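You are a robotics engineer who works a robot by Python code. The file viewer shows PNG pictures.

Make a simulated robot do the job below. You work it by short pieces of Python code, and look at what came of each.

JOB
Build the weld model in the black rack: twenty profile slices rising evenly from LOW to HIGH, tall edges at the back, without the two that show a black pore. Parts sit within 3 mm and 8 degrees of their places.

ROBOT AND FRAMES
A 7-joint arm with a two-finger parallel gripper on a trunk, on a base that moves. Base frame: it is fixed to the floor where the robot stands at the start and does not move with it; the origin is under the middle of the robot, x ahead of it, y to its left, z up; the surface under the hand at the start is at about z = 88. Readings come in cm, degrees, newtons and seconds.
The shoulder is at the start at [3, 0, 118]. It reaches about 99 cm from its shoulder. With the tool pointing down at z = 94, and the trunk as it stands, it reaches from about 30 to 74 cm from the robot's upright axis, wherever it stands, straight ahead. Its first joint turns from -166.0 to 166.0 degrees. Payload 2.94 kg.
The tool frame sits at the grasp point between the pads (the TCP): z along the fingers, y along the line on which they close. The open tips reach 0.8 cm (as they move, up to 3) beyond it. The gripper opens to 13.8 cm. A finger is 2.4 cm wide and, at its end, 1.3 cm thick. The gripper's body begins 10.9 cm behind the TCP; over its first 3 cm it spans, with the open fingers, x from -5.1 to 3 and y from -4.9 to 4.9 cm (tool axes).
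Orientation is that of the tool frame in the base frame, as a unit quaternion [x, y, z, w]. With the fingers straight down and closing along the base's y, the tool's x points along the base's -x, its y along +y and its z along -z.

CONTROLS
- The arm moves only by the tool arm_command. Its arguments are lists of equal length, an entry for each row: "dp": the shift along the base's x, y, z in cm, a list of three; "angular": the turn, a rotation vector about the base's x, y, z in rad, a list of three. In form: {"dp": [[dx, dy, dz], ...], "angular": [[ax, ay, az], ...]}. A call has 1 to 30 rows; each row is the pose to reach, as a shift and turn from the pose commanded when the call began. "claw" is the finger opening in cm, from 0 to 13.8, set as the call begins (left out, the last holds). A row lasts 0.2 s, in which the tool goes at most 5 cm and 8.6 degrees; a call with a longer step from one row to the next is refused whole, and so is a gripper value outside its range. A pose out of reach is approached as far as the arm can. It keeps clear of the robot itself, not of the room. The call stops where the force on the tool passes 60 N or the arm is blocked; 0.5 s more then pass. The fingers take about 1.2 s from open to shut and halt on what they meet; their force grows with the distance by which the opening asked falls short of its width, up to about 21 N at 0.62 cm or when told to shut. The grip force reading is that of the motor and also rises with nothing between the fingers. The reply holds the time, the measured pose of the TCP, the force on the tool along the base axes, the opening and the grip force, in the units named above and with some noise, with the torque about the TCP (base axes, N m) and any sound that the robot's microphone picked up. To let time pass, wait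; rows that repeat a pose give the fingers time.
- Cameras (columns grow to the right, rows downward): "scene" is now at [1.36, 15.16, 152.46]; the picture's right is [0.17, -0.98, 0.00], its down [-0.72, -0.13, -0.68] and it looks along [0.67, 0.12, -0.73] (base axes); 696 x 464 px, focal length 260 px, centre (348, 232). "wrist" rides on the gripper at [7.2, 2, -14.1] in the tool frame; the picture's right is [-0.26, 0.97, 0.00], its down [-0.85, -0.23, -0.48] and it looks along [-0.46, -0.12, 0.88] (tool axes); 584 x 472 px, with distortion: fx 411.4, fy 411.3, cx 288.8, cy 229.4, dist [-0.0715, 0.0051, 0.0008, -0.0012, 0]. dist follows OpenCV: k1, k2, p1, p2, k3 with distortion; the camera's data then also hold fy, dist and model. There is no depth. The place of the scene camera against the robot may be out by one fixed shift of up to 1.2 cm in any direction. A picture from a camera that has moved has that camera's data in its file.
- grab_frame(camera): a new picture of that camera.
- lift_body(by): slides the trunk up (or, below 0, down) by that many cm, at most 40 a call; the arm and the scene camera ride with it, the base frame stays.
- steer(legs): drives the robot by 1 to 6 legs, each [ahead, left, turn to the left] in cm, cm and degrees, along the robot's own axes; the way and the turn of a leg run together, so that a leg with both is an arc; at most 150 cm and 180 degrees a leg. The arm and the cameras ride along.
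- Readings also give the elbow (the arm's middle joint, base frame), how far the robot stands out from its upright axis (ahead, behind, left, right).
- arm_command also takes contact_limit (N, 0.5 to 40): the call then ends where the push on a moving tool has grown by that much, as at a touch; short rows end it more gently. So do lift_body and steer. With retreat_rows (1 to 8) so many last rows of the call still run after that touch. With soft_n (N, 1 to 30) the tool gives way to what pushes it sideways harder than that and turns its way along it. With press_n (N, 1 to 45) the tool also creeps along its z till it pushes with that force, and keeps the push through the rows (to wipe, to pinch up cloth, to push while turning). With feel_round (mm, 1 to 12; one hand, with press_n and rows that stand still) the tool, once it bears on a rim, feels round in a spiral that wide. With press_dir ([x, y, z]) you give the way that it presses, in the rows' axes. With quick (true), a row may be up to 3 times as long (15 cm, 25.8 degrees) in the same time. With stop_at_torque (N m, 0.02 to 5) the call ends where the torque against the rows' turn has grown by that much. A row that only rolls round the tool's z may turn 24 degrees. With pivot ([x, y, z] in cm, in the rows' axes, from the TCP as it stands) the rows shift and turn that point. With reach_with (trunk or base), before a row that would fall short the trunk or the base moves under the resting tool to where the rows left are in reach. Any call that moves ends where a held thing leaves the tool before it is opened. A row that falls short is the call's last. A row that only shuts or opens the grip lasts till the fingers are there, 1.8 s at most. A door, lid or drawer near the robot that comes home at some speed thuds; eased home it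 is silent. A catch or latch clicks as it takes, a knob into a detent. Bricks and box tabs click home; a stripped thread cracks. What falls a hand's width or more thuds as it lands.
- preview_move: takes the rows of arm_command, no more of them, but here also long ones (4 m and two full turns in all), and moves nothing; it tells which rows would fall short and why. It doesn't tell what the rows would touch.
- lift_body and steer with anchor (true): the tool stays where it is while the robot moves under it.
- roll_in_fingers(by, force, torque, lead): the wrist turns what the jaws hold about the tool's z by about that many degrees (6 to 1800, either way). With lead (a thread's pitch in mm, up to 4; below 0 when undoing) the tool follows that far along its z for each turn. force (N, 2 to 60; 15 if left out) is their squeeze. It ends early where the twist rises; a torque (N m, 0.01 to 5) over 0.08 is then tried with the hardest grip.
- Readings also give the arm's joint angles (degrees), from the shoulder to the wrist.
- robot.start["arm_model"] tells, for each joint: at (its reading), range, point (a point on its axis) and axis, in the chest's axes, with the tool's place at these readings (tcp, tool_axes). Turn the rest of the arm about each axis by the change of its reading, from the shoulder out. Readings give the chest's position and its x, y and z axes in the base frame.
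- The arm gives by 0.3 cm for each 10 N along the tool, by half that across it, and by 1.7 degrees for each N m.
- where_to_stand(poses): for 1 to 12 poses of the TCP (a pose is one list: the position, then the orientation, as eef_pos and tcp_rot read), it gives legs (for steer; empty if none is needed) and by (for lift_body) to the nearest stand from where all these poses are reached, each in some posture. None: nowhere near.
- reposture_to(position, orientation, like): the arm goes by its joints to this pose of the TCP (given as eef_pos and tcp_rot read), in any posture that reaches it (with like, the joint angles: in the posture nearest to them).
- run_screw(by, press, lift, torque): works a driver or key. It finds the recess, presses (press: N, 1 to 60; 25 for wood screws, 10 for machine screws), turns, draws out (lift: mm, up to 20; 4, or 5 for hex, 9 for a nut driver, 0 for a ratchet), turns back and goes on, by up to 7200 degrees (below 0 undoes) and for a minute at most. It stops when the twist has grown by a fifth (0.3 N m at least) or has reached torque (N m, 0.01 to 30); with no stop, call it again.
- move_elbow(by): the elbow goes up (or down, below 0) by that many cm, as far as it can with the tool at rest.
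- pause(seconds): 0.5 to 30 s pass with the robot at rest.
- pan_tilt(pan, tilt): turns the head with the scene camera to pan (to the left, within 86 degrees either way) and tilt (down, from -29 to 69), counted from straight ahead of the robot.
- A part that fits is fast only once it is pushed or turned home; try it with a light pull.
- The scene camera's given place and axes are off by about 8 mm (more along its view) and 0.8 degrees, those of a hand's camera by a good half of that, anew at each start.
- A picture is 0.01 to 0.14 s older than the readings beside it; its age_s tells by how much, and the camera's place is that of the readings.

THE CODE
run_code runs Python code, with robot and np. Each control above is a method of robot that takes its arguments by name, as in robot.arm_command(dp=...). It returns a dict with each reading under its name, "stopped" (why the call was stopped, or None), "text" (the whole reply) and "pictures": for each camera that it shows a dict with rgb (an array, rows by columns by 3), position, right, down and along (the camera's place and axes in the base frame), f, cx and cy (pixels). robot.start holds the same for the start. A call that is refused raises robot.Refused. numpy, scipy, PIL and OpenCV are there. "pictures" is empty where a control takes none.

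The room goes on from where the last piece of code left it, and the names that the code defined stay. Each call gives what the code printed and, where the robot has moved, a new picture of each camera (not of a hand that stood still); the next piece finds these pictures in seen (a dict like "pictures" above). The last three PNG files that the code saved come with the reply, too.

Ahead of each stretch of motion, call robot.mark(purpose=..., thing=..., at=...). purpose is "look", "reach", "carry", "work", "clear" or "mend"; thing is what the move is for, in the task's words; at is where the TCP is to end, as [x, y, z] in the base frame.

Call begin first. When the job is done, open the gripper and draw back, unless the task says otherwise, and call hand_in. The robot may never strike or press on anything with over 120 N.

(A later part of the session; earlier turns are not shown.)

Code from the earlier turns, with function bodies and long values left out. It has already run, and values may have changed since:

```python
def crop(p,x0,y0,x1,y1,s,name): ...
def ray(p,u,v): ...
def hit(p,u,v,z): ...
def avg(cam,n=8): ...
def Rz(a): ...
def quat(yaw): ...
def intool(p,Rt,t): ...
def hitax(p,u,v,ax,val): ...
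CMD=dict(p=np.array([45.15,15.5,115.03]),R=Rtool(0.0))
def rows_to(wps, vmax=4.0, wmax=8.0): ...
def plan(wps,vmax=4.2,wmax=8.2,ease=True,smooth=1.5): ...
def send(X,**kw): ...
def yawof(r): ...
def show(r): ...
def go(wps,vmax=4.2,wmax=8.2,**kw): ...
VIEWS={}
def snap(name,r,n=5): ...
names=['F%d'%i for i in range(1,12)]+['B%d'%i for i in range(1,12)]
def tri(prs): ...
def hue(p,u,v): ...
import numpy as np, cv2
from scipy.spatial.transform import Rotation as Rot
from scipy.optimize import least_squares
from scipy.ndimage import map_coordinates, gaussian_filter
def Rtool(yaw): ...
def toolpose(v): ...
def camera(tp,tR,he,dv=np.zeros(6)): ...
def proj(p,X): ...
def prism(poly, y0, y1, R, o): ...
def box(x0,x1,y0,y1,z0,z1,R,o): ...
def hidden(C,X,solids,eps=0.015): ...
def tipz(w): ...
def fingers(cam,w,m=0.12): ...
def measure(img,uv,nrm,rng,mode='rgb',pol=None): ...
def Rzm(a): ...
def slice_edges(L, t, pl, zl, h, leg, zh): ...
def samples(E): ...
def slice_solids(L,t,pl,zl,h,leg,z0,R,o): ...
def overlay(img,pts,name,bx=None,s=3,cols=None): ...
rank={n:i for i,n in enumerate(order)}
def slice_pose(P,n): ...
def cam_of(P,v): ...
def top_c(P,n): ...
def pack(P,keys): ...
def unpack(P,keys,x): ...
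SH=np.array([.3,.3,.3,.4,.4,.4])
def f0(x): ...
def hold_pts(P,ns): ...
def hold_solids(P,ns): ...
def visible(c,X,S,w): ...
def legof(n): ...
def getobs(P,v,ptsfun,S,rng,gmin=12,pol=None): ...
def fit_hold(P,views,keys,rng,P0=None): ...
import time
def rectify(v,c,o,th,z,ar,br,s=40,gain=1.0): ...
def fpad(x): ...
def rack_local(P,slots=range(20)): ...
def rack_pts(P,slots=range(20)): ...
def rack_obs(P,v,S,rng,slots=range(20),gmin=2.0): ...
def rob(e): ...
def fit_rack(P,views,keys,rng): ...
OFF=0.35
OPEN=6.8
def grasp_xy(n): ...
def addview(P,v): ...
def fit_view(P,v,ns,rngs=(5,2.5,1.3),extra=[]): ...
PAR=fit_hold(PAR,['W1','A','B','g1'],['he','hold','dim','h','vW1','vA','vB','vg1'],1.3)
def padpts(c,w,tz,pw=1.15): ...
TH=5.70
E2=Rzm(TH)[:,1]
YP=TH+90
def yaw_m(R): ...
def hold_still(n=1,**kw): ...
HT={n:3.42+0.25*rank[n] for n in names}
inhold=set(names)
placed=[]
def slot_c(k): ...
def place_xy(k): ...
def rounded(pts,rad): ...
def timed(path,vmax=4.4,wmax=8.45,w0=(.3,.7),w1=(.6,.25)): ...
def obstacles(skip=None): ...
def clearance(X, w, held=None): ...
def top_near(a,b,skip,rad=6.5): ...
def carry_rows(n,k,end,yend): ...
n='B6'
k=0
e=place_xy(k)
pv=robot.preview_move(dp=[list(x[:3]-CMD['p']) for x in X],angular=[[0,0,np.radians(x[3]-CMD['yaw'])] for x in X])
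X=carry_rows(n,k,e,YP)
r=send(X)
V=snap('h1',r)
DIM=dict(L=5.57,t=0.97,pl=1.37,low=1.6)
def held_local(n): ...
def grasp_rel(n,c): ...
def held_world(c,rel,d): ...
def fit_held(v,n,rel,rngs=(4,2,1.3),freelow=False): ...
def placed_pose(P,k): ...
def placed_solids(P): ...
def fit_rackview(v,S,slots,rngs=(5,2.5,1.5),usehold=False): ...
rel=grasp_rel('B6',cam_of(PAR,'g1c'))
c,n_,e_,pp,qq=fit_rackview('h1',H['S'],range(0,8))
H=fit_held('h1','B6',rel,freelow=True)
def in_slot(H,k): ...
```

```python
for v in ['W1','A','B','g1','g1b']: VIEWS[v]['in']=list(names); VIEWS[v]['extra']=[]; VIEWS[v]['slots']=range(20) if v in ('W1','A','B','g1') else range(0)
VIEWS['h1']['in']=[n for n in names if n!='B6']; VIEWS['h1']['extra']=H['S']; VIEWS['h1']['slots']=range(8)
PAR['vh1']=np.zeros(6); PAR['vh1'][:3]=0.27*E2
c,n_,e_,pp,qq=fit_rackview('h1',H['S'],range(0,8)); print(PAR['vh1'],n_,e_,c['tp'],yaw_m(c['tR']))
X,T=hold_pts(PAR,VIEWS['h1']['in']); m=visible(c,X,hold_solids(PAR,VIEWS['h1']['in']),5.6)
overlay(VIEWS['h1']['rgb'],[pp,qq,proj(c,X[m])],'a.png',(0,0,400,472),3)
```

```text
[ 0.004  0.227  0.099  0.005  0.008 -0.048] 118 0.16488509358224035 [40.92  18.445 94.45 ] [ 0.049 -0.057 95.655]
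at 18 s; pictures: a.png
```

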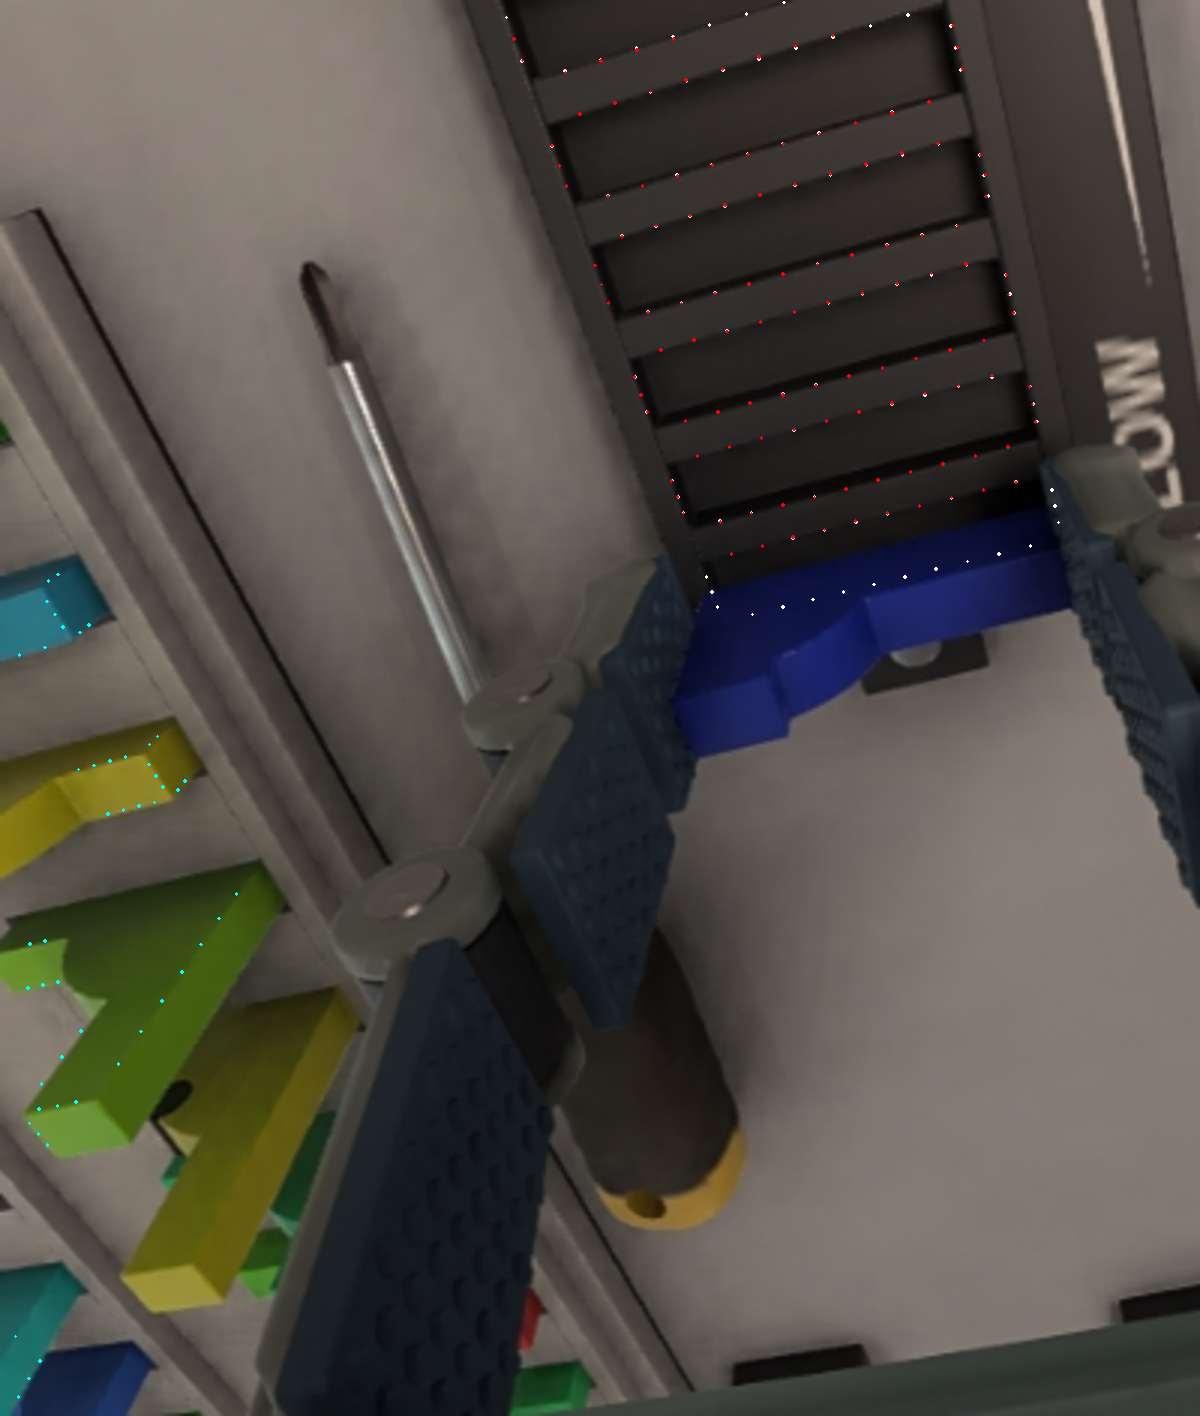

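```python
PAR['h0']=np.array([92.92]); RK=np.array([rank[n] for n in names]); PAR['da'][:]=0; PAR['db'][:]=0
PAR['intr']=np.zeros(3)
def cam_of(P,v):
    c=camera(*VIEWS[v]['tool'],P['he'],P['v'+v]); c['f']+=P['intr'][0]; c['fy']+=P['intr'][0]; c['cx']+=P['intr'][1]; c['cy']+=P['intr'][2]; return c
def joint(P,views,rng,sv=np.array([.08,.08,.08,.1,.1,.12]),si=1e-3,verbose=True):
    keys=['he','hold','dim','h0','rack','rdim','intr']+['v'+v for v in views]
    P=dict(P); P['h']=P['h0'][0]+.25*RK; O={};OR={}
    Xa,Ta=hold_pts(P,names); per=len(Xa)//22
    for v in views:
        V=VIEWS[v]; S=hold_solids(P,V['in'])+V['extra']
        idx,uv,nn,w=getobs(P,v,lambda Q:(Xa,Ta),S,rng); k=np.array([names[i//per] in V['in'] for i in idx],bool); O[v]=(idx[k],uv[k],nn[k],w[k])
        idx,uv,nn,w=rack_obs(P,v,S,rng); k=np.array([i//26 in V['slots'] for i in idx],bool); OR[v]=(idx[k],uv[k],nn[k],w[k])
    def errs(Q):
        Q['h']=Q['h0'][0]+.25*RK; X,T=hold_pts(Q,names); XR,_=rack_pts(Q); out={}
        for v in views:
            c=cam_of(Q,v); out[v]=[(((proj(c,XX[o[0]])-o[1])*o[2]).sum(1) if len(o[0]) else np.zeros(0),o[3]) for XX,o in ((X,O[v]),(XR,OR[v]))]
        return out
    def f(x):
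        Q=unpack(P,keys,x); E=errs(Q); res=[]
        for v in views: res+=[rob(e*w/(.25*rng)) for e,w in E[v]]+[Q['v'+v]/sv]
        res+=[Q['he']/SH,Q['intr']/si,[(Q['hold'][3]-3.2)/.002,(Q['hold'][4]-11)/.01,(Q['rdim'][0]-1.7)/.001,(Q['dim'][4]-90.1)/1]]
        return np.concatenate(res)
    s=least_squares(f,pack(P,keys),max_nfev=10); Q=unpack(P,keys,s.x); E=errs(Q)
    if verbose:
        print('cost',s.cost,[(v,[(len(e),round(float(np.median(np.abs(e))),2)) for e,w in E[v] if len(e)]) for v in views])
        for k in keys: print(' ',k,Q[k])
    return Q
VS=['W1','A','B','g1','g1b','h1']
t0=time.time()
Q=joint(PAR,VS,5,verbose=False); Q=joint(Q,VS,2.5,verbose=False); Q=joint(Q,VS,1.4); print(time.time()-t0)
Q2=joint(Q,VS,1.4,si=2.0); Q2=joint(Q2,VS,1.4,si=2.0)
```

```text
cost 215.2918337584267 [('W1', [(471, 0.16), (510, 0.12)]), ('A', [(731, 0.14), (43, 0.14)]), ('B', [(771, 0.16), (256, 0.21)]), ('g1', [(284, 0.2)]), ('g1b', [(236, 0.25)]), ('h1', [(46, 0.2), (119, 0.12)])]
  he [-0.025 -0.167  0.002 -0.27   0.048 -0.276]
  hold [60.863 30.518  5.904  3.199 11.001]
  dim [ 5.563  0.958  1.368 91.038 90.096]
  h0 [92.843]
  rack [40.812 18.436 90.042  5.938]
  rdim [1.7   1.134 5.713]
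  intr [-0.  0. -0.]
  vW1 [-0.019 -0.062  0.019 -0.033  0.017 -0.011]
  vA [-0.06   0.015  0.039 -0.03   0.083 -0.014]
  vB [ 0.016  0.039 -0.014  0.005 -0.049 -0.084]
  vg1 [ 0.051 -0.029 -0.038 -0.062  0.002  0.073]
  vg1b [ 0.002 -0.026 -0.042 -0.083  0.012  0.086]
  vh1 [ 0.01   0.062  0.037 -0.045  0.052 -0.022]
21.82559370994568
cost 214.09085298806465 [('W1', [(471, 0.16), (510, 0.12)]), ('A', [(730, 0.13), (43, 0.14)]), ('B', [(771, 0.17), (255, 0.21)]), ('g1', [(284, 0.21)]), ('g1b', [(235, 0.25)]), ('h1', [(45, 0.22), (119, 0.13)])]
  he [-0.027 -0.164  0.001 -0.226  0.048 -0.27 ]
  hold [60.863 30.516  5.897  3.199 11.001]
  dim [ 5.563  0.958  1.368 91.059 90.087]
  h0 [92.86]
  rack [40.809 18.435 90.063  5.941]
  rdim [1.7   1.134 5.713]
  intr [-0.219  0.055 -0.442]
  vW1 [-0.018 -0.062  0.009 -0.032  0.022 -0.005]
  vA [-0.06   0.016  0.035 -0.031  0.087 -0.016]
  vB [ 0.016  0.039 -0.018  0.004 -0.05  -0.082]
  vg1 [ 0.05  -0.029 -0.032 -0.063 -0.     0.071]
  vg1b [ 0.002 -0.025 -0.034 -0.087  0.008  0.086]
  vh1 [ 0.01   0.061  0.041 -0.045  0.049 -0.027]
cost 213.85784894864278 [('W1', [(469, 0.16), (510, 0.12)]), ('A', [(728, 0.14), (43, 0.14)]), ('B', [(771, 0.16), (255, 0.2)]), ('g1', [(285, 0.22)]), ('g1b', [(235, 0.26)]), ('h1', [(44, 0.21), (119, 0.12)])]
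  he [-0.027 -0.164  0.002 -0.221  0.049 -0.27 ]
  hold [60.862 30.516  5.896  3.199 11.001]
  dim [ 5.563  0.958  1.368 91.057 90.095]
  h0 [92.859]
  rack [40.809 18.435 90.062  5.943]
  rdim [1.7   1.134 5.714]
  intr [-0.213  0.06  -0.478]
  vW1 [-0.018 -0.063  0.008 -0.033  0.021 -0.004]
  vA [-0.06   0.016  0.034 -0.032  0.086 -0.017]
  vB [ 0.017  0.038 -0.018  0.003 -0.048 -0.083]
  vg1 [ 0.05  -0.029 -0.031 -0.061 -0.001  0.072]
  vg1b [ 0.002 -0.025 -0.033 -0.085  0.006  0.085]
  vh1 [ 0.01   0.062  0.04  -0.045  0.049 -0.026]
at 18 s; pictures: none, as the robot has not moved
```

```python
PAR=Q2; TH=5.92; E1=Rzm(TH)[:,0]; E2=Rzm(TH)[:,1]; YP=TH+90; YF=TH-90
_cam=camera
def camera(tp,tR,he,dv=np.zeros(6)):
    c=_cam(tp,tR,he,dv); c['f']+=PAR['intr'][0]; c['fy']+=PAR['intr'][0]; c['cx']+=PAR['intr'][1]; c['cy']+=PAR['intr'][2]; return c
def cam_of(P,v): return camera(*VIEWS[v]['tool'],P['he'],P['v'+v])
c,n_,e_=fit_view(PAR,'g1c',[n for n in names if n!='B6']); print(n_,e_,c['tp'],yaw_m(c['tR']))
rel=grasp_rel('B6',c); print(rel[1])
DIM['low']=1.7
H=fit_held('h1','B6',rel,freelow=True); print(H['d'],H['err'],H['n'])
c,n_,e_,pp,qq=fit_rackview('h1',H['S'],range(0,8),rngs=(2,1.4)); print(PAR['vh1'],n_,e_,c['tp'],yaw_m(c['tR']))
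H=fit_held('h1','B6',rel,freelow=True); print(in_slot(H,0),H['d'])
# slot floor depth from the foot of the far walls
im=VIEWS['h1']['f32'].mean(2)
for k in (1,2):
    R,o=placed_pose(PAR,k); zs=np.arange(0.3,-1.3,-.1)
    print(k,[round(float(np.mean(map_coordinates(im,(proj(c,np.array([[a,.565,z] for a in np.linspace(-1.5,1.5,20)])@R.T+o)-.5).T[::-1],order=1))),1) for z in zs])
```

```text
188 0.21718976314577892 [66.344 31.51  93.132] [ -0.036  -0.286 -84.659]
[-0.416 -0.048  2.077]
[ 0.019  0.038  0.019 -0.153 -0.44   0.103  0.013] 0.17269892738966225 92
[ 0.002  0.055  0.061 -0.013  0.008 -0.016] 119 0.12487234570511725 [40.918 18.274 94.413] [ 0.05  -0.039 95.687]
(array([0.095, 0.233, 0.555]), array([0.196, 0.239, 0.197])) [ 0.019  0.038  0.019 -0.153 -0.44   0.103  0.013]
1 [35.6, 36.1, 32.6, 22.7, 13.1, 9.1, 8.6, 8.4, 7.6, 8.7, 15.4, 25.3, 30.8, 31.4, 31.2, 31.3]
2 [44.6, 42.7, 37.2, 28.1, 19.0, 13.8, 12.2, 11.5, 11.1, 13.2, 18.9, 26.4, 32.8, 35.8, 36.3, 36.2]
at 18 s; pictures: none, as the robot has not moved
```

```python
def measure_hover(v,n,k,rel,r,init=None,freelow=False):
    snap(v,r); addview(PAR,v)
    if init is not None: PAR['v'+v]=init.copy()
    H=fit_held(v,n,rel,freelow=freelow)
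    sl=range(k,min(k+8,20))
    c,n_,e_,pp,qq=fit_rackview(v,H['S']+placed_solids(PAR),sl)
    H=fit_held(v,n,rel,freelow=freelow); pos,ang=in_slot(H,k)
    VIEWS[v].update({'in':list(inhold),'extra':H['S']+placed_solids(PAR),'slots':sl})
    print(f'  {v}: slice in slot',pos,'ang',ang.round(2),'| rack',n_,round(e_,2),'held',H['n'],round(H['err'],2),H['d'][:6].round(2),'| tool-cmd',c['tp']-CMD['p'],'tool-eef',c['tp']-VIEWS[v]['eef'])
    overlay(VIEWS[v]['rgb'],[pp,qq,H['pts'],H['q']],'a.png',(150,40,420,380 if HT[n]>6 else 300),4)
    return pos,ang,c,H
pos,ang=in_slot(H,0)
tgt=CMD['p']-E1*pos[0]-E2*pos[1]+np.array([0,0,-0.35])
r=send(np.array([np.r_[tgt,CMD['yaw']-ang[2]]])); show(r)
pos,ang,c,H=measure_hover('h1b','B6',0,rel,r)
```

```text
t 18.8 cmd [40.723 18.01  94.25 ] 95.5 eef [40.83 18.17 94.05] rpy [ 0.08 -0.08 95.68] F [-0.7, -0.3, -0.2] w 5.6 20.0 stop None
  h1b: slice in slot [ 0.005 -0.     0.227] ang [0.08 0.3  0.08] | rack 113 0.11 held 92 0.18 [ 0.02  0.04  0.02 -0.21 -0.32  0.12] | tool-cmd [ 0.13   0.028 -0.165] tool-eef [ 0.024 -0.132  0.035]
at 19 s; pictures: scene, wrist, a.png
```

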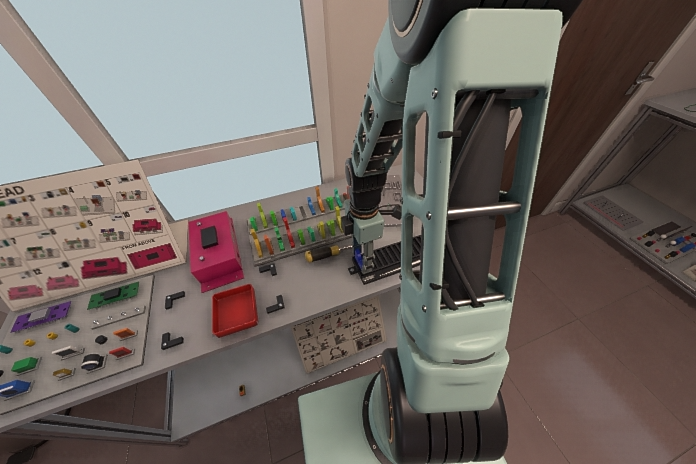

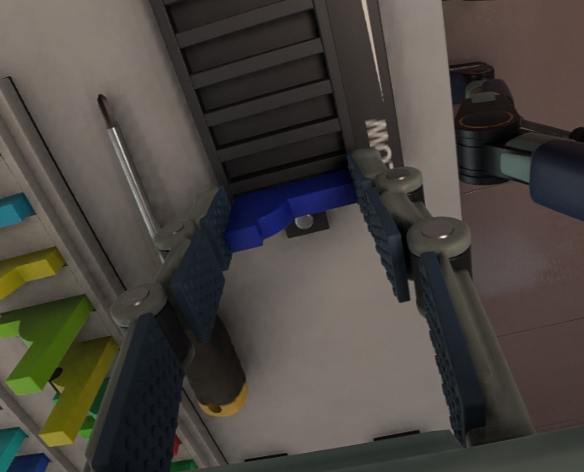

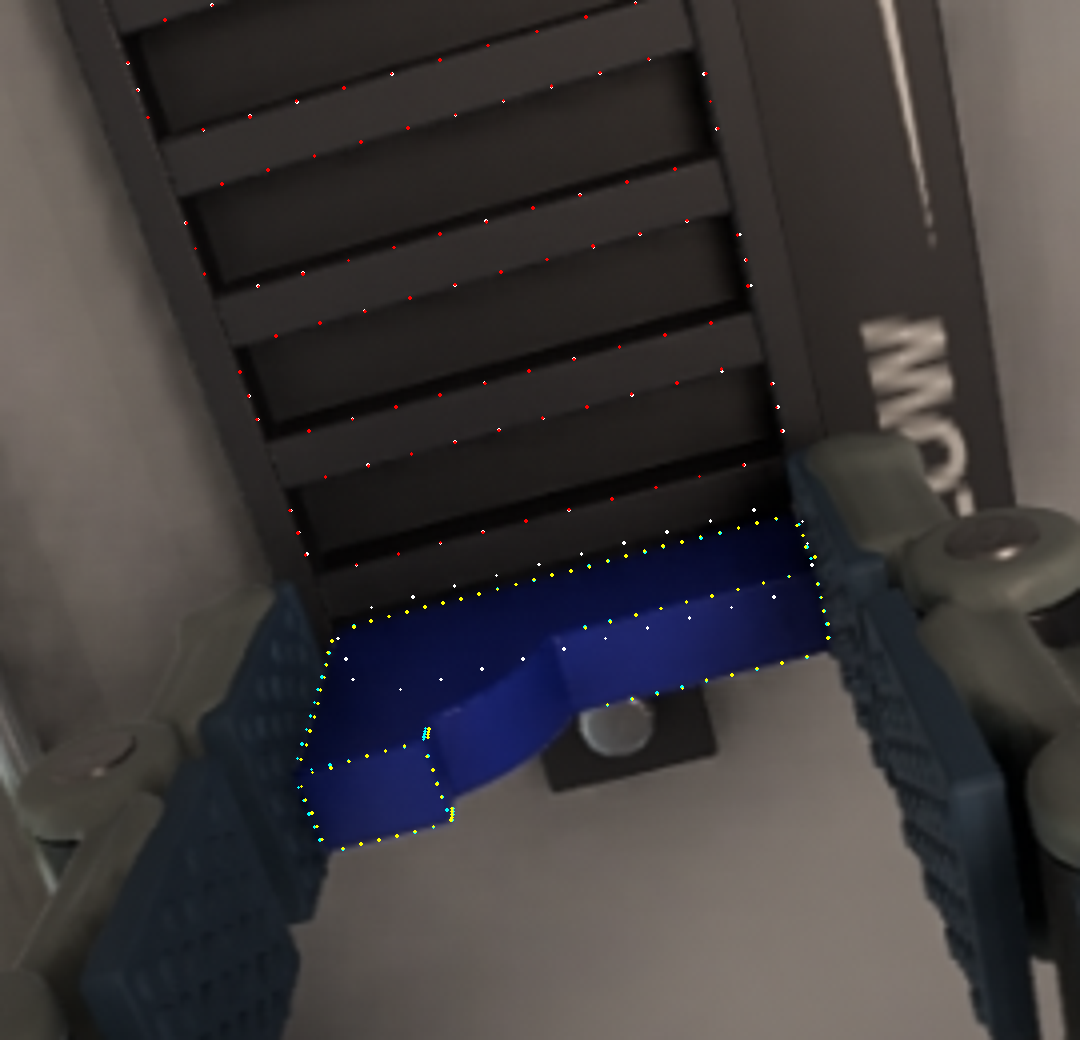

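```python
a=np.r_[CMD['p'],CMD['yaw']]; X=np.array([a+[0,0,-d,0] for d in (0.25,0.5,0.75,0.93)])
r=send(X,contact_limit=4); show(r); print(r['text'])
pos,ang,c,H=measure_hover('s1','B6',0,rel,r)
```

```text
t 19.9 cmd [40.723 18.01  93.32 ] 95.5 eef [40.79 18.02 93.3 ] rpy [ 0.08 -0.08 95.68] F [-0.2, 0.3, 0.5] w 5.6 20.4 stop None
clock: 19.9
eef_pos: [40.79, 18.02, 93.3]
tcp_rot: [0.741, -0.671, -0.001, 0.0]
ft_force: [-0.2, 0.3, 0.5]
torque: [0.01, 0.0, 0.03]
gripper_width: 5.6
finger_force: 20.4
joint angles: [12.5, 23.7, 7.5, 128.1, -6.2, 28.7, -95.6]
elbow: [21.0, 18.06, 149.5]
joints allow a turn about the tool's z of: [330.0, -130.0]
trunk travel left (down, up): [-40.0, 5.4]
robot x, y, heading: [0.85, 22.15, 0.0]
stands out: [45.0, 28.3, 28.3, 28.3]
chest position: [0.94, 21.7, 118.02]
chest axes: [[1.0, 0.0016, 0.0001], [-0.0016, 1.0, 0.0], [-0.0001, 0.0, 1.0]]
head pan, tilt: [-15.0, 50.0]
  s1: slice in slot [ 0.029 -0.024 -0.447] ang [0.61 0.58 0.23] | rack 110 0.11 held 67 0.22 [ 0.01  0.04  0.02 -0.46 -0.86 -0.08] | tool-cmd [ 0.174 -0.016  0.089] tool-eef [ 0.107 -0.026  0.109]
at 20 s; pictures: scene, wrist, a.png
```

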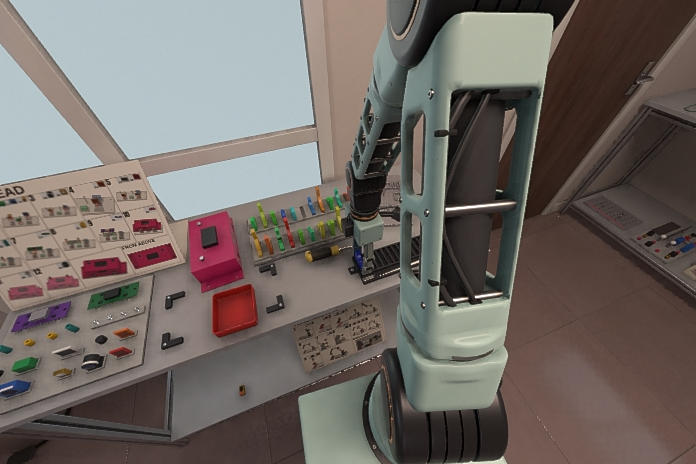

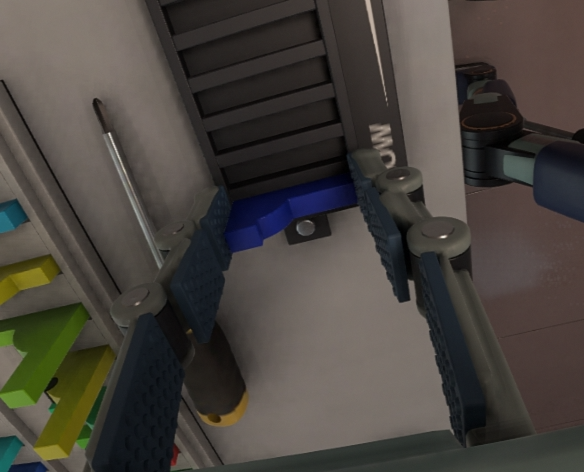

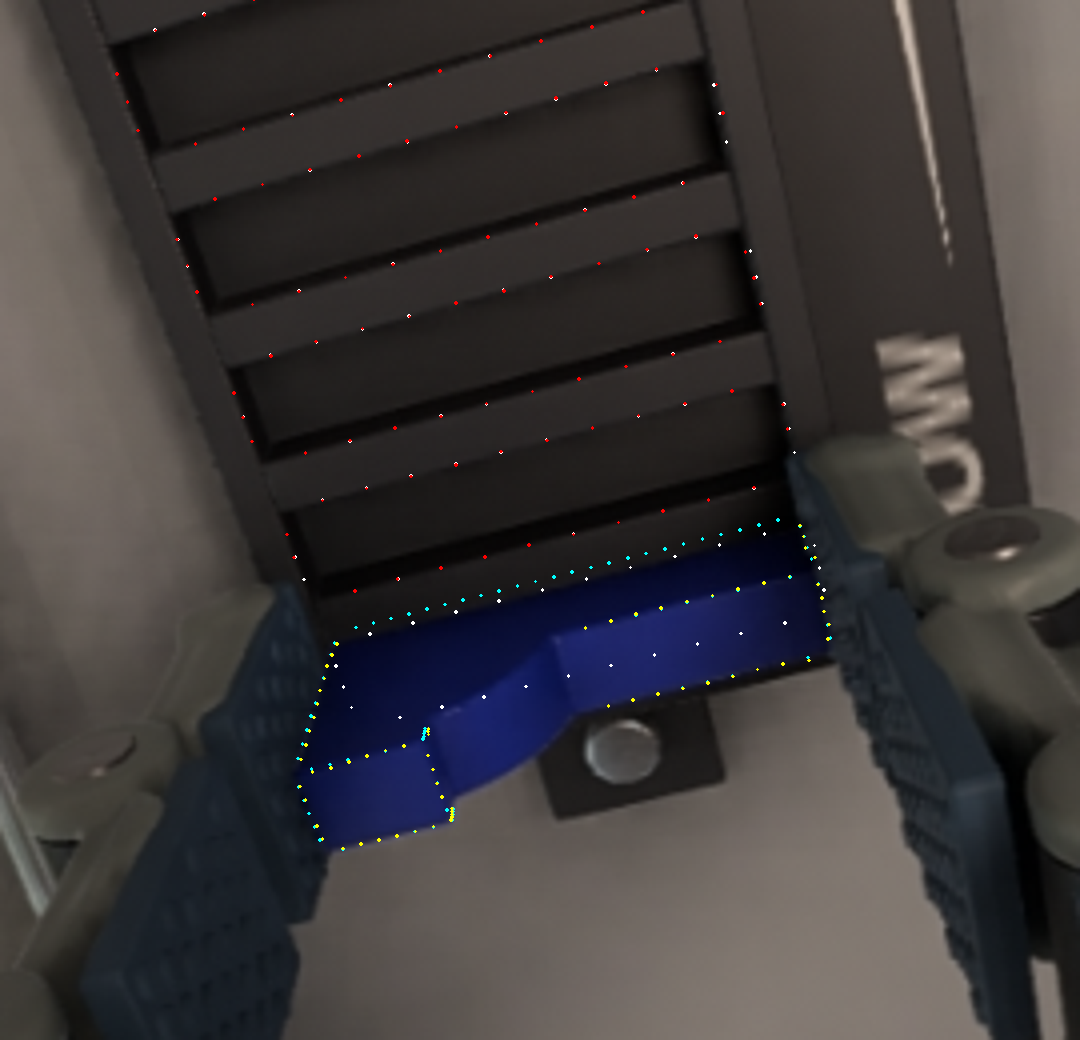

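```python
a=np.r_[CMD['p'],CMD['yaw']]; X=np.array([a+np.r_[-0.02*E1,0]+[0,0,-d,0] for d in (0.15,0.28)])
r=send(X,contact_limit=3); show(r)
pos,ang,c,H=measure_hover('s1b','B6',0,rel,r)
```

```text
t 20.6 cmd [40.703 18.008 93.04 ] 95.5 eef [40.9  18.03 93.17] rpy [ 0.08 -0.08 95.68] F [-1.0, 1.1, 2.2] w 5.6 20.8 stop None
  s1b: slice in slot [ 0.017 -0.029 -0.662] ang [0.59 0.57 0.12] | rack 111 0.12 held 66 0.23 [ 0.01  0.05  0.02 -0.47 -0.77 -0.06] | tool-cmd [ 0.182 -0.02   0.152] tool-eef [-0.014 -0.042  0.022]
at 21 s; pictures: scene, wrist, a.png
```

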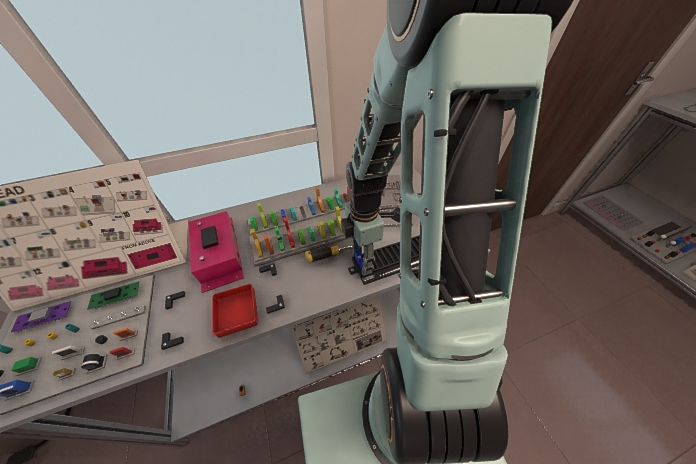

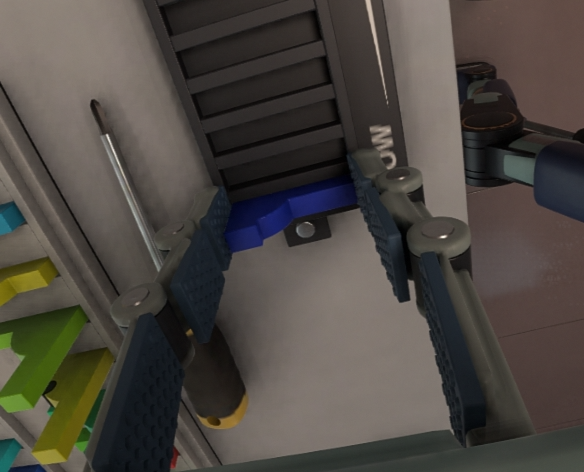

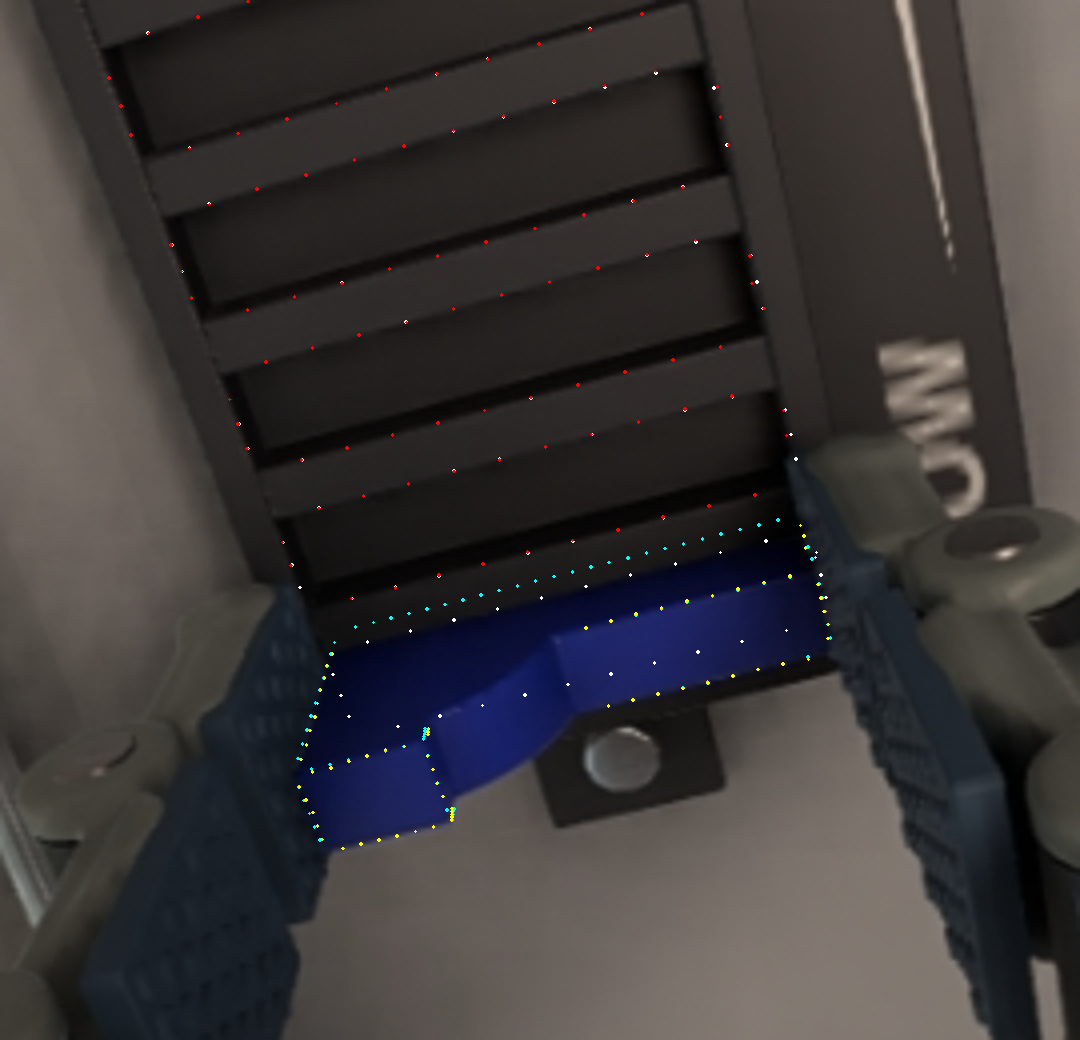

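```python
CN=dict(B6='dark blue',B4='blue',B7='mid blue',F10='light blue',B5='cyan',B10='teal',F6='sea green',B1='emerald',B9='green',F11='bright green',B3='grass green',F5='leaf green',F8='lime',B2='yellow-green',F9='yellow',F1='amber',B8='orange',F2='red-orange',B11='orange-red',F4='red')
HT={n:3.5+0.25*rank[n] for n in names}   # full height, from the slot floor at z 89.36
ZB=89.36
def obstacles(skip=None):
    O=[]
    for n in inhold:
        if n!=skip: R,o=slice_pose(PAR,n); O.append((n,R,o,ZB+HT[n]))
    for k,n in enumerate(placed):
        if n!=skip: o=slot_c(k).copy();o[2]=0; O.append((n,Rzm(TH),o,ZB+HT[n]))
    return O
def held_local(n):
    L_,t,pl=DIM['L'],DIM['t'],DIM['pl']; h=HT[n]-1.7; leg=legof(n); a=L_/2;b=t/2;xi=a-pl;E=[]
    for y in (-b,b):
        E+=[((xi,y,h),(a,y,h),6),((a,y,h),(a,y,-DIM['low']),10),((xi,y,h),(xi,y,min(leg+.15,h-.2)),5),((-a,y,0),(xi-leg-.1,y,0),9),((-a,y,0),(-a,y,-DIM['low']),4)]
    E+=[((xi,-b,h),(xi,b,h),5),((a,-b,h),(a,b,h),5),((-a,-b,0),(-a,b,0),5)]
    x,t_=samples(E); xb,tb=samples([((-a,y,-DIM['low']),(a,y,-DIM['low']),24) for y in (-b,b)])
    return np.vstack([x,xb]),np.vstack([t_,tb]),h,leg,len(x)
def thing(n): return f"profile slice {rank[n]+1} ({CN[n]})"
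OFFH={YF:np.array([0.0,-0.05,-0.12]),YP:np.array([0.0,0.0,-0.12])}; OFFR=np.array([0.15,0.0,-0.1]); ZG=93.22
def reach_rows(n):
    g,yaw=grasp_xy(n); g[2]=ZG; e=np.r_[g-OFFH[yaw],yaw]; a=np.r_[CMD['p'],CMD['yaw']]
    z1=ZB+HT[placed[-1]]+2.9+1.6; z2=top_near(a,e,None,rad=7)+2.9+1.6
    p1=a.copy();p1[2]=z1+.8; p2=e.copy();p2[2]=z2+.6
    pm=p1+(p2-p1)*.35; pm[2]=max(pm[2],z2+.4)
    return timed(rounded([a,p1,pm,p2,e],[1.8,4,2.0]),w0=(.35,.75),w1=(.7,.35,.12))
def release(n):
    robot.mark(purpose="clear",thing=thing(n),at=[float(x) for x in CMD['p']])
    r=hold_still(1,claw=OPEN); placed.append(n); return r
def look_grasp(v,n,r):
    snap(v,r); addview(PAR,v); ns=sorted(inhold); VIEWS[v].update({'in':ns,'extra':[],'slots':range(0)})
    c,n_,e_=fit_view(PAR,v,ns); g,yaw=grasp_xy(n); g[2]=ZG; d=c['tp']-g
    print(f'  {v}: pts',n_,round(e_,2),'tool-want (back,left,up)',np.array([d@E1,d@E2,d[2]]),'rpy',(yaw_m(c['tR'])-[0,0,yaw]).round(2),'tool-cmd',c['tp']-CMD['p'],'tool-eef',c['tp']-VIEWS[v]['eef'])
    X,T=hold_pts(PAR,ns); m=visible(c,X,hold_solids(PAR,ns),VIEWS[v]['width']); overlay(VIEWS[v]['rgb'],[proj(c,X[m])],'b.png',None,2)
    return c,d
def reach(n):
    X=reach_rows(n); cl=clearance(X,OPEN); print(n,'rows',len(X),'clear',cl); assert cl[0]>0.45 and len(X)<=30
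    robot.mark(purpose="reach",thing=thing(n),at=[float(x) for x in X[-1][:3]])
    r=send(X); show(r); assert r['stopped'] is None
    return r
release('B6'); r=reach('B4'); print(r['joint angles']); c,d=look_grasp('g2','B4',r)
```

```text
t 21.2 cmd [40.703 18.008 93.04 ] 95.5 eef [40.89 18.09 93.04] rpy [ 0.16 -0.01 95.68] F [-0.6, 0.0, -0.5] w 6.8 0.1 stop None
B4 rows 27 clear (0.45, 'B6', np.float64(0.0))
Traceback (most recent call last):
  File "code31", line 41, in <module>
    release('B6'); r=reach('B4'); print(r['joint angles']); c,d=look_grasp('g2','B4',r)
                     ~~~~~^^^^^^
  File "code31", line 37, in reach
    X=reach_rows(n); cl=clearance(X,OPEN); print(n,'rows',len(X),'clear',cl); assert cl[0]>0.45 and len(X)<=30
                                                                                     ^^^^^^^^^^^^^^^^^^^^^^^^^
AssertionError
at 21 s; pictures: scene, wrist
```

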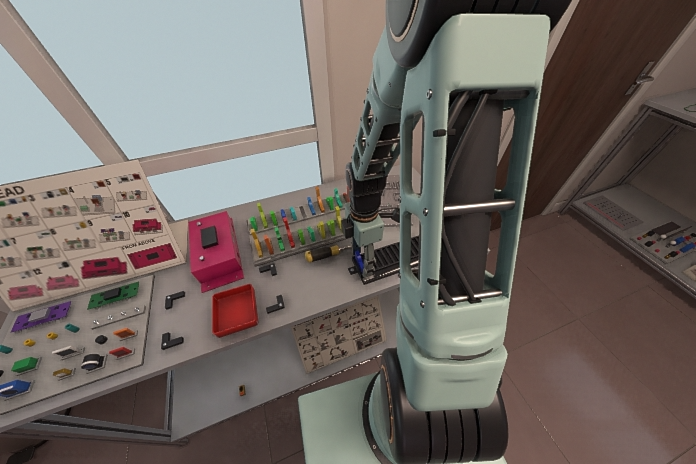

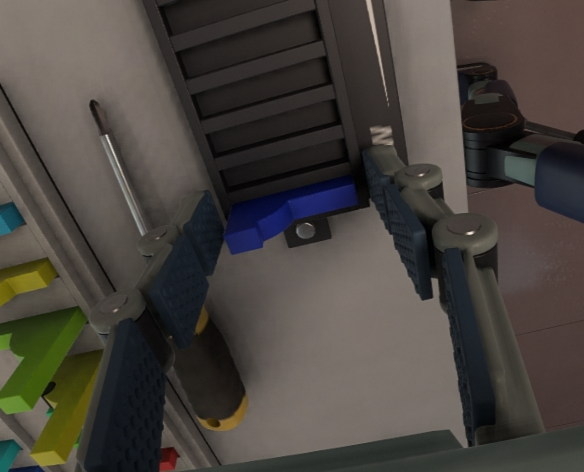

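```python
def reach(n):
    X=reach_rows(n); cl=clearance(X,OPEN); print(n,'rows',len(X),'clear',cl); assert cl[0]>0.25 and len(X)<=30
    robot.mark(purpose="reach",thing=thing(n),at=[float(x) for x in X[-1][:3]])
    r=send(X); show(r); assert r['stopped'] is None
    return r
print(reach_rows('B4')[[0,1,2,3,4,8,12,-7,-6,-5,-4,-3,-2,-1]])
r=reach('B4'); print(r['joint angles']); c,d=look_grasp('g2','B4',r)
```

```text
[[ 40.703  18.008  94.558  95.503]
 [ 40.949  18.203  97.687  93.735]
 [ 42.106  19.123  98.859  85.406]
 [ 43.262  20.043  99.435  77.078]
 [ 44.418  20.963 100.012  68.75 ]
 [ 49.044  24.643 102.034  35.437]
 [ 53.67   28.322 102.562   2.124]
 [ 62.922  35.682 102.676 -64.501]
 [ 64.078  36.602 102.69  -72.83 ]
 [ 65.235  37.522 102.219 -81.158]
 [ 65.64   37.844  98.414 -84.08 ]
 [ 65.64   37.844  95.378 -84.08 ]
 [ 65.64   37.844  93.86  -84.08 ]
 [ 65.64   37.844  93.34  -84.08 ]]
B4 rows 27 clear (0.45, 'B6', np.float64(0.0))
t 27.0 cmd [65.64  37.844 93.34 ] -84.08 eef [65.66 37.69 93.28] rpy [  0.15  -0.17 -83.84] F [-0.3, 0.5, -0.2] w 6.8 0.1 stop None
[-26.2, 58.2, -22.8, 64.1, 21.8, 61.6, 86.8]
  g2: pts 236 0.22 tool-want (back,left,up) [ 0.071 -0.081  0.044] rpy [ 0.05 -0.12  0.26] tool-cmd [ 0.079 -0.123 -0.076] tool-eef [ 0.059  0.032 -0.016]
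at 27 s; pictures: scene, wrist, b.png
```

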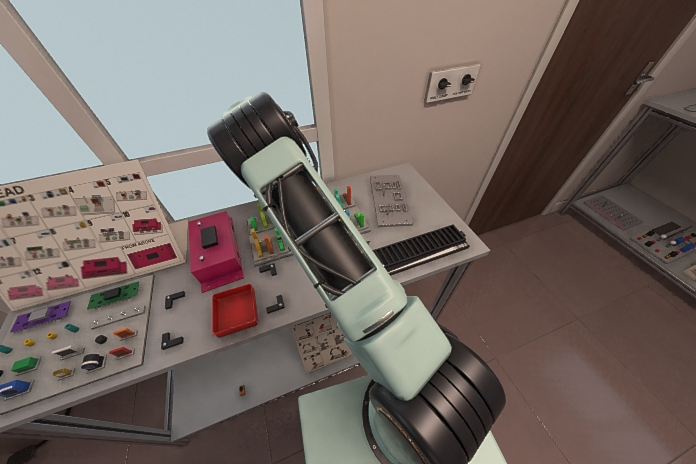

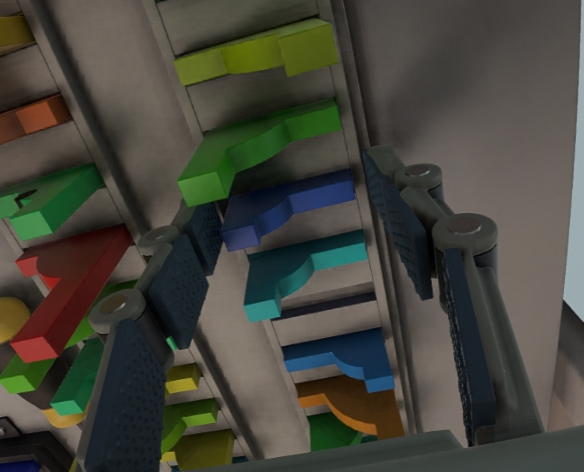

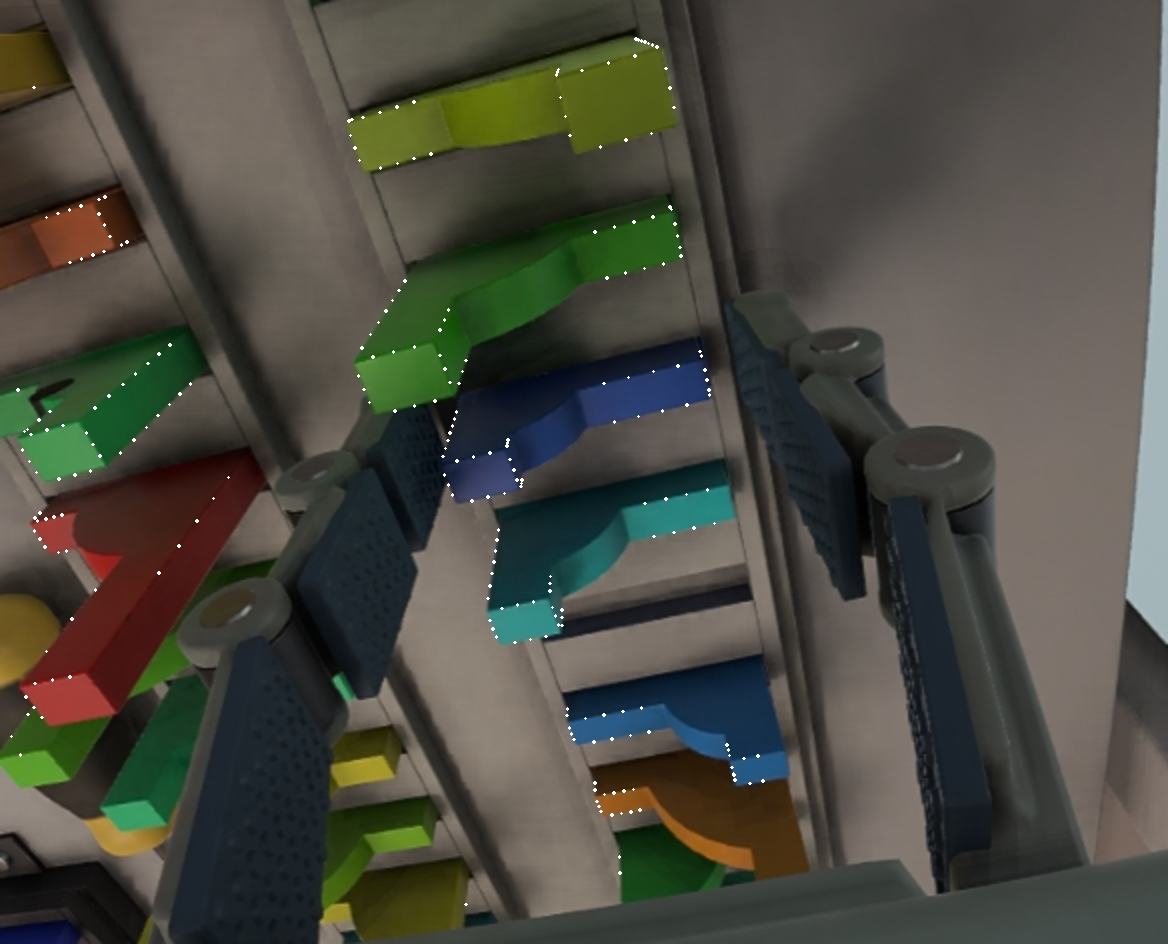

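```python
REL={}
def grip(n):
    r=hold_still(1,claw=4.8); assert 5.35<r['gripper_width']<5.75, 'width'
    v='c'+n; snap(v,r,3); addview(PAR,v); PAR['v'+v]=PAR['v'+LASTG].copy()*0
    ns=sorted(inhold); c,n_,e_=fit_view(PAR,v,ns); R,o=grasp_rel(n,c)
    o[1]=0.0   # the fingers centre it along its length
    R=np.array([[0,-1,0],[-1,0,0],[0,0,-1.]]); REL[n]=(R,o); print('  rel',o,n_,round(e_,2)); return r
def carry_rows(n,k,end,yend):
    a=np.r_[CMD['p'],CMD['yaw']]; e=np.r_[end,yend]
    z1=top_near(a,e,n,rad=7)+3.85+1.5; z2=max((ZB+HT[placed[-1]])+3.85+1.4,e[2]+3)
    side=np.r_[-E2*0.7,0]
    p1=a.copy();p1[2]=z1+.6; p2=e+side;p2[2]=z2+.6
    pm=p1+(p2-p1)*0.66; pm[2]=max(z1+.3,pm[2])
    p3=e+side*.5; p3[2]=e[2]+1.4
    return timed(rounded([a,p1,pm,p2,p3,e],[2.0,4,2.0,.6]),w0=(.15,.35,.75),w1=(.6,.25,.09))
HOV=0.5
def carry(n):
    k=rank[n]; assert k==len(placed)
    o=slot_c(k)+[0,0,HOV+DIM['low']]; e=o-Rtool(YP).apply(REL[n][1])-OFFR
    X=carry_rows(n,k,e,YP); cl=clearance(X,5.6,n); print(n,'carry rows',len(X),'clear',cl); assert cl[0]>0.1 and len(X)<=30
    robot.mark(purpose="carry",thing=thing(n),at=[float(e[0]),float(e[1]),93.2])
    r=send(X); show(r); inhold.discard(n); assert r['stopped'] is None and 5.35<r['gripper_width']<5.75
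    return r
LASTG='g2'
grip('B4'); r=carry('B4'); pos,ang,c,H=measure_hover('h2','B4',1,REL['B4'],r)
```

```text
t 28.1 cmd [65.64  37.844 93.34 ] -84.08 eef [65.66 37.69 93.3 ] rpy [  0.15  -0.17 -83.84] F [0.3, -0.5, 0.8] w 5.61 20.3 stop None
  rel [-0.264  0.     2.222] 216 0.24
B4 carry rows 28 clear (0.25, 'B6', np.float64(28.0))
t 34.0 cmd [40.862 16.482 94.583] 95.92 eef [40.99 16.27 94.36] rpy [ 0.08 -0.09 96.  ] F [-0.1, -0.2, 0.6] w 5.61 20.2 stop None
  h2: slice in slot [-0.035 -0.134  0.569] ang [-1.13  0.14 -0.3 ] | rack 113 0.11 held 90 0.19 [ 0.01 -0.   -0.01 -0.06  1.14  0.31] | tool-cmd [ 0.128 -0.097 -0.038] tool-eef [-0.     0.115  0.185]
at 34 s; pictures: scene, wrist, a.png
```

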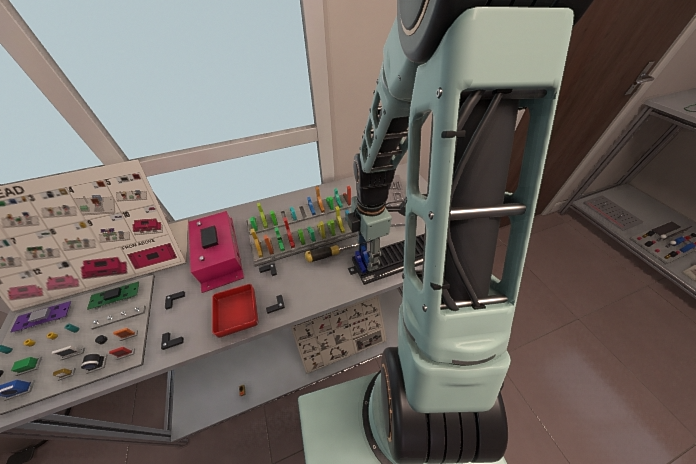

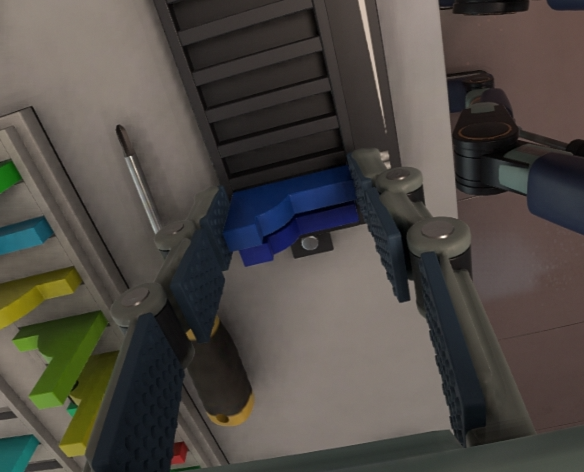

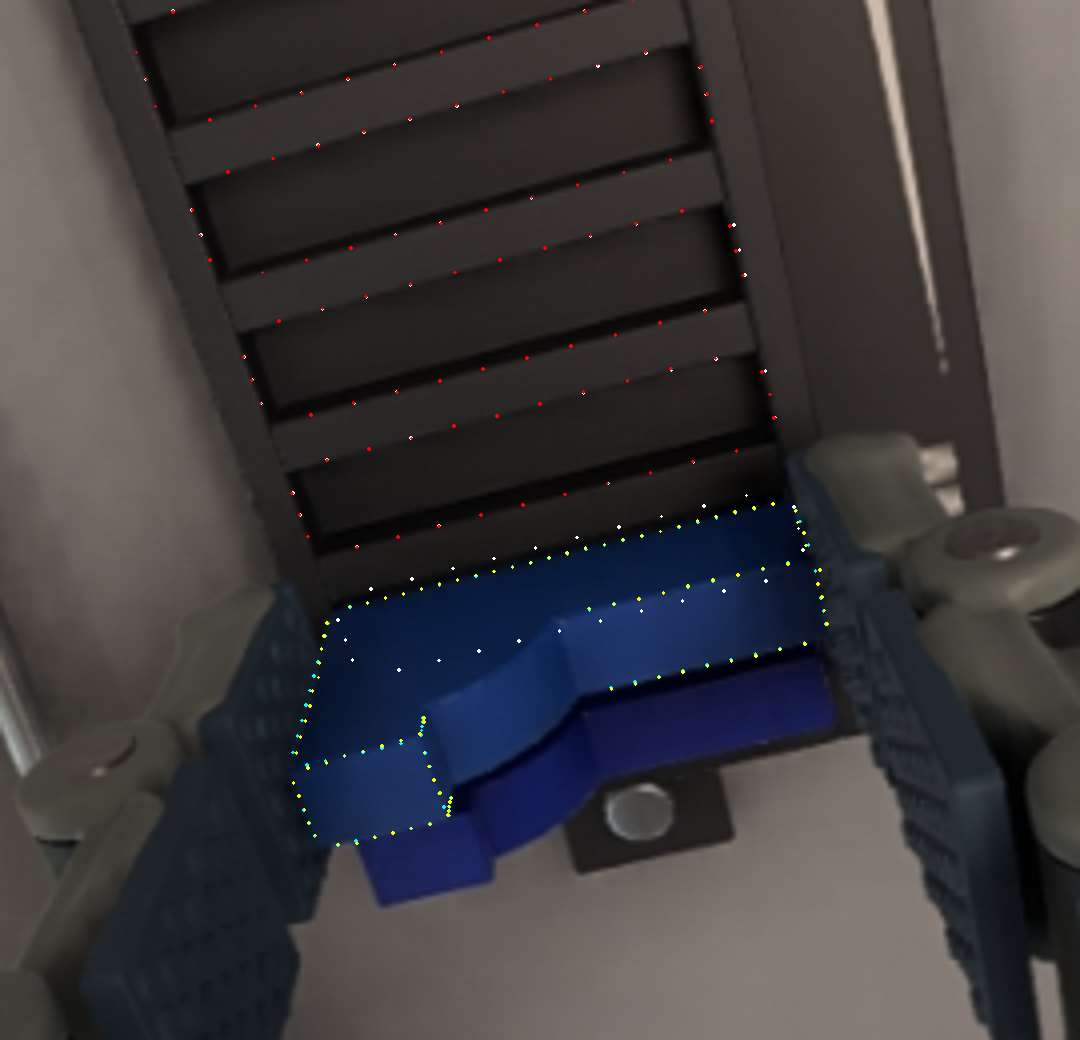

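```python
EXTRA=0.12; DEPTH=0.67
def insert(n,pos,ang):
    a=np.r_[CMD['p'],CMD['yaw']]; cor=np.r_[-E1*pos[0]-E2*pos[1],-ang[2]*0.7]; D=pos[2]+DEPTH+EXTRA
    d1=max(pos[2]-0.4,0.03); d2=max(pos[2]-0.2,d1+.05)
    X=np.array([a+cor+[0,0,-d,0] for d in (d1,d2,d2+(D-d2)*.35,d2+(D-d2)*.72,D)])
    r=send(X,contact_limit=7); show(r)
    p2,a2,c,H=measure_hover('s'+n,n,rank[n],REL[n],r)
    return r,p2,c
r,p2,c=insert('B4',pos,ang)
```

```text
t 35.4 cmd [40.883 16.619 93.225] 96.13 eef [40.93 16.56 93.13] rpy [ 0.08 -0.09 95.91] F [0.1, 0.2, 0.4] w 5.61 20.7 stop None
  sB4: slice in slot [-0.028  0.084 -0.654] ang [ 0.8  -0.04  0.46] | rack 115 0.14 held 75 0.27 [-0.03 -0.01  0.    0.1  -0.78 -0.51] | tool-cmd [ 0.093 -0.108  0.106] tool-eef [ 0.046 -0.049  0.201]
at 35 s; pictures: scene, wrist, a.png
```

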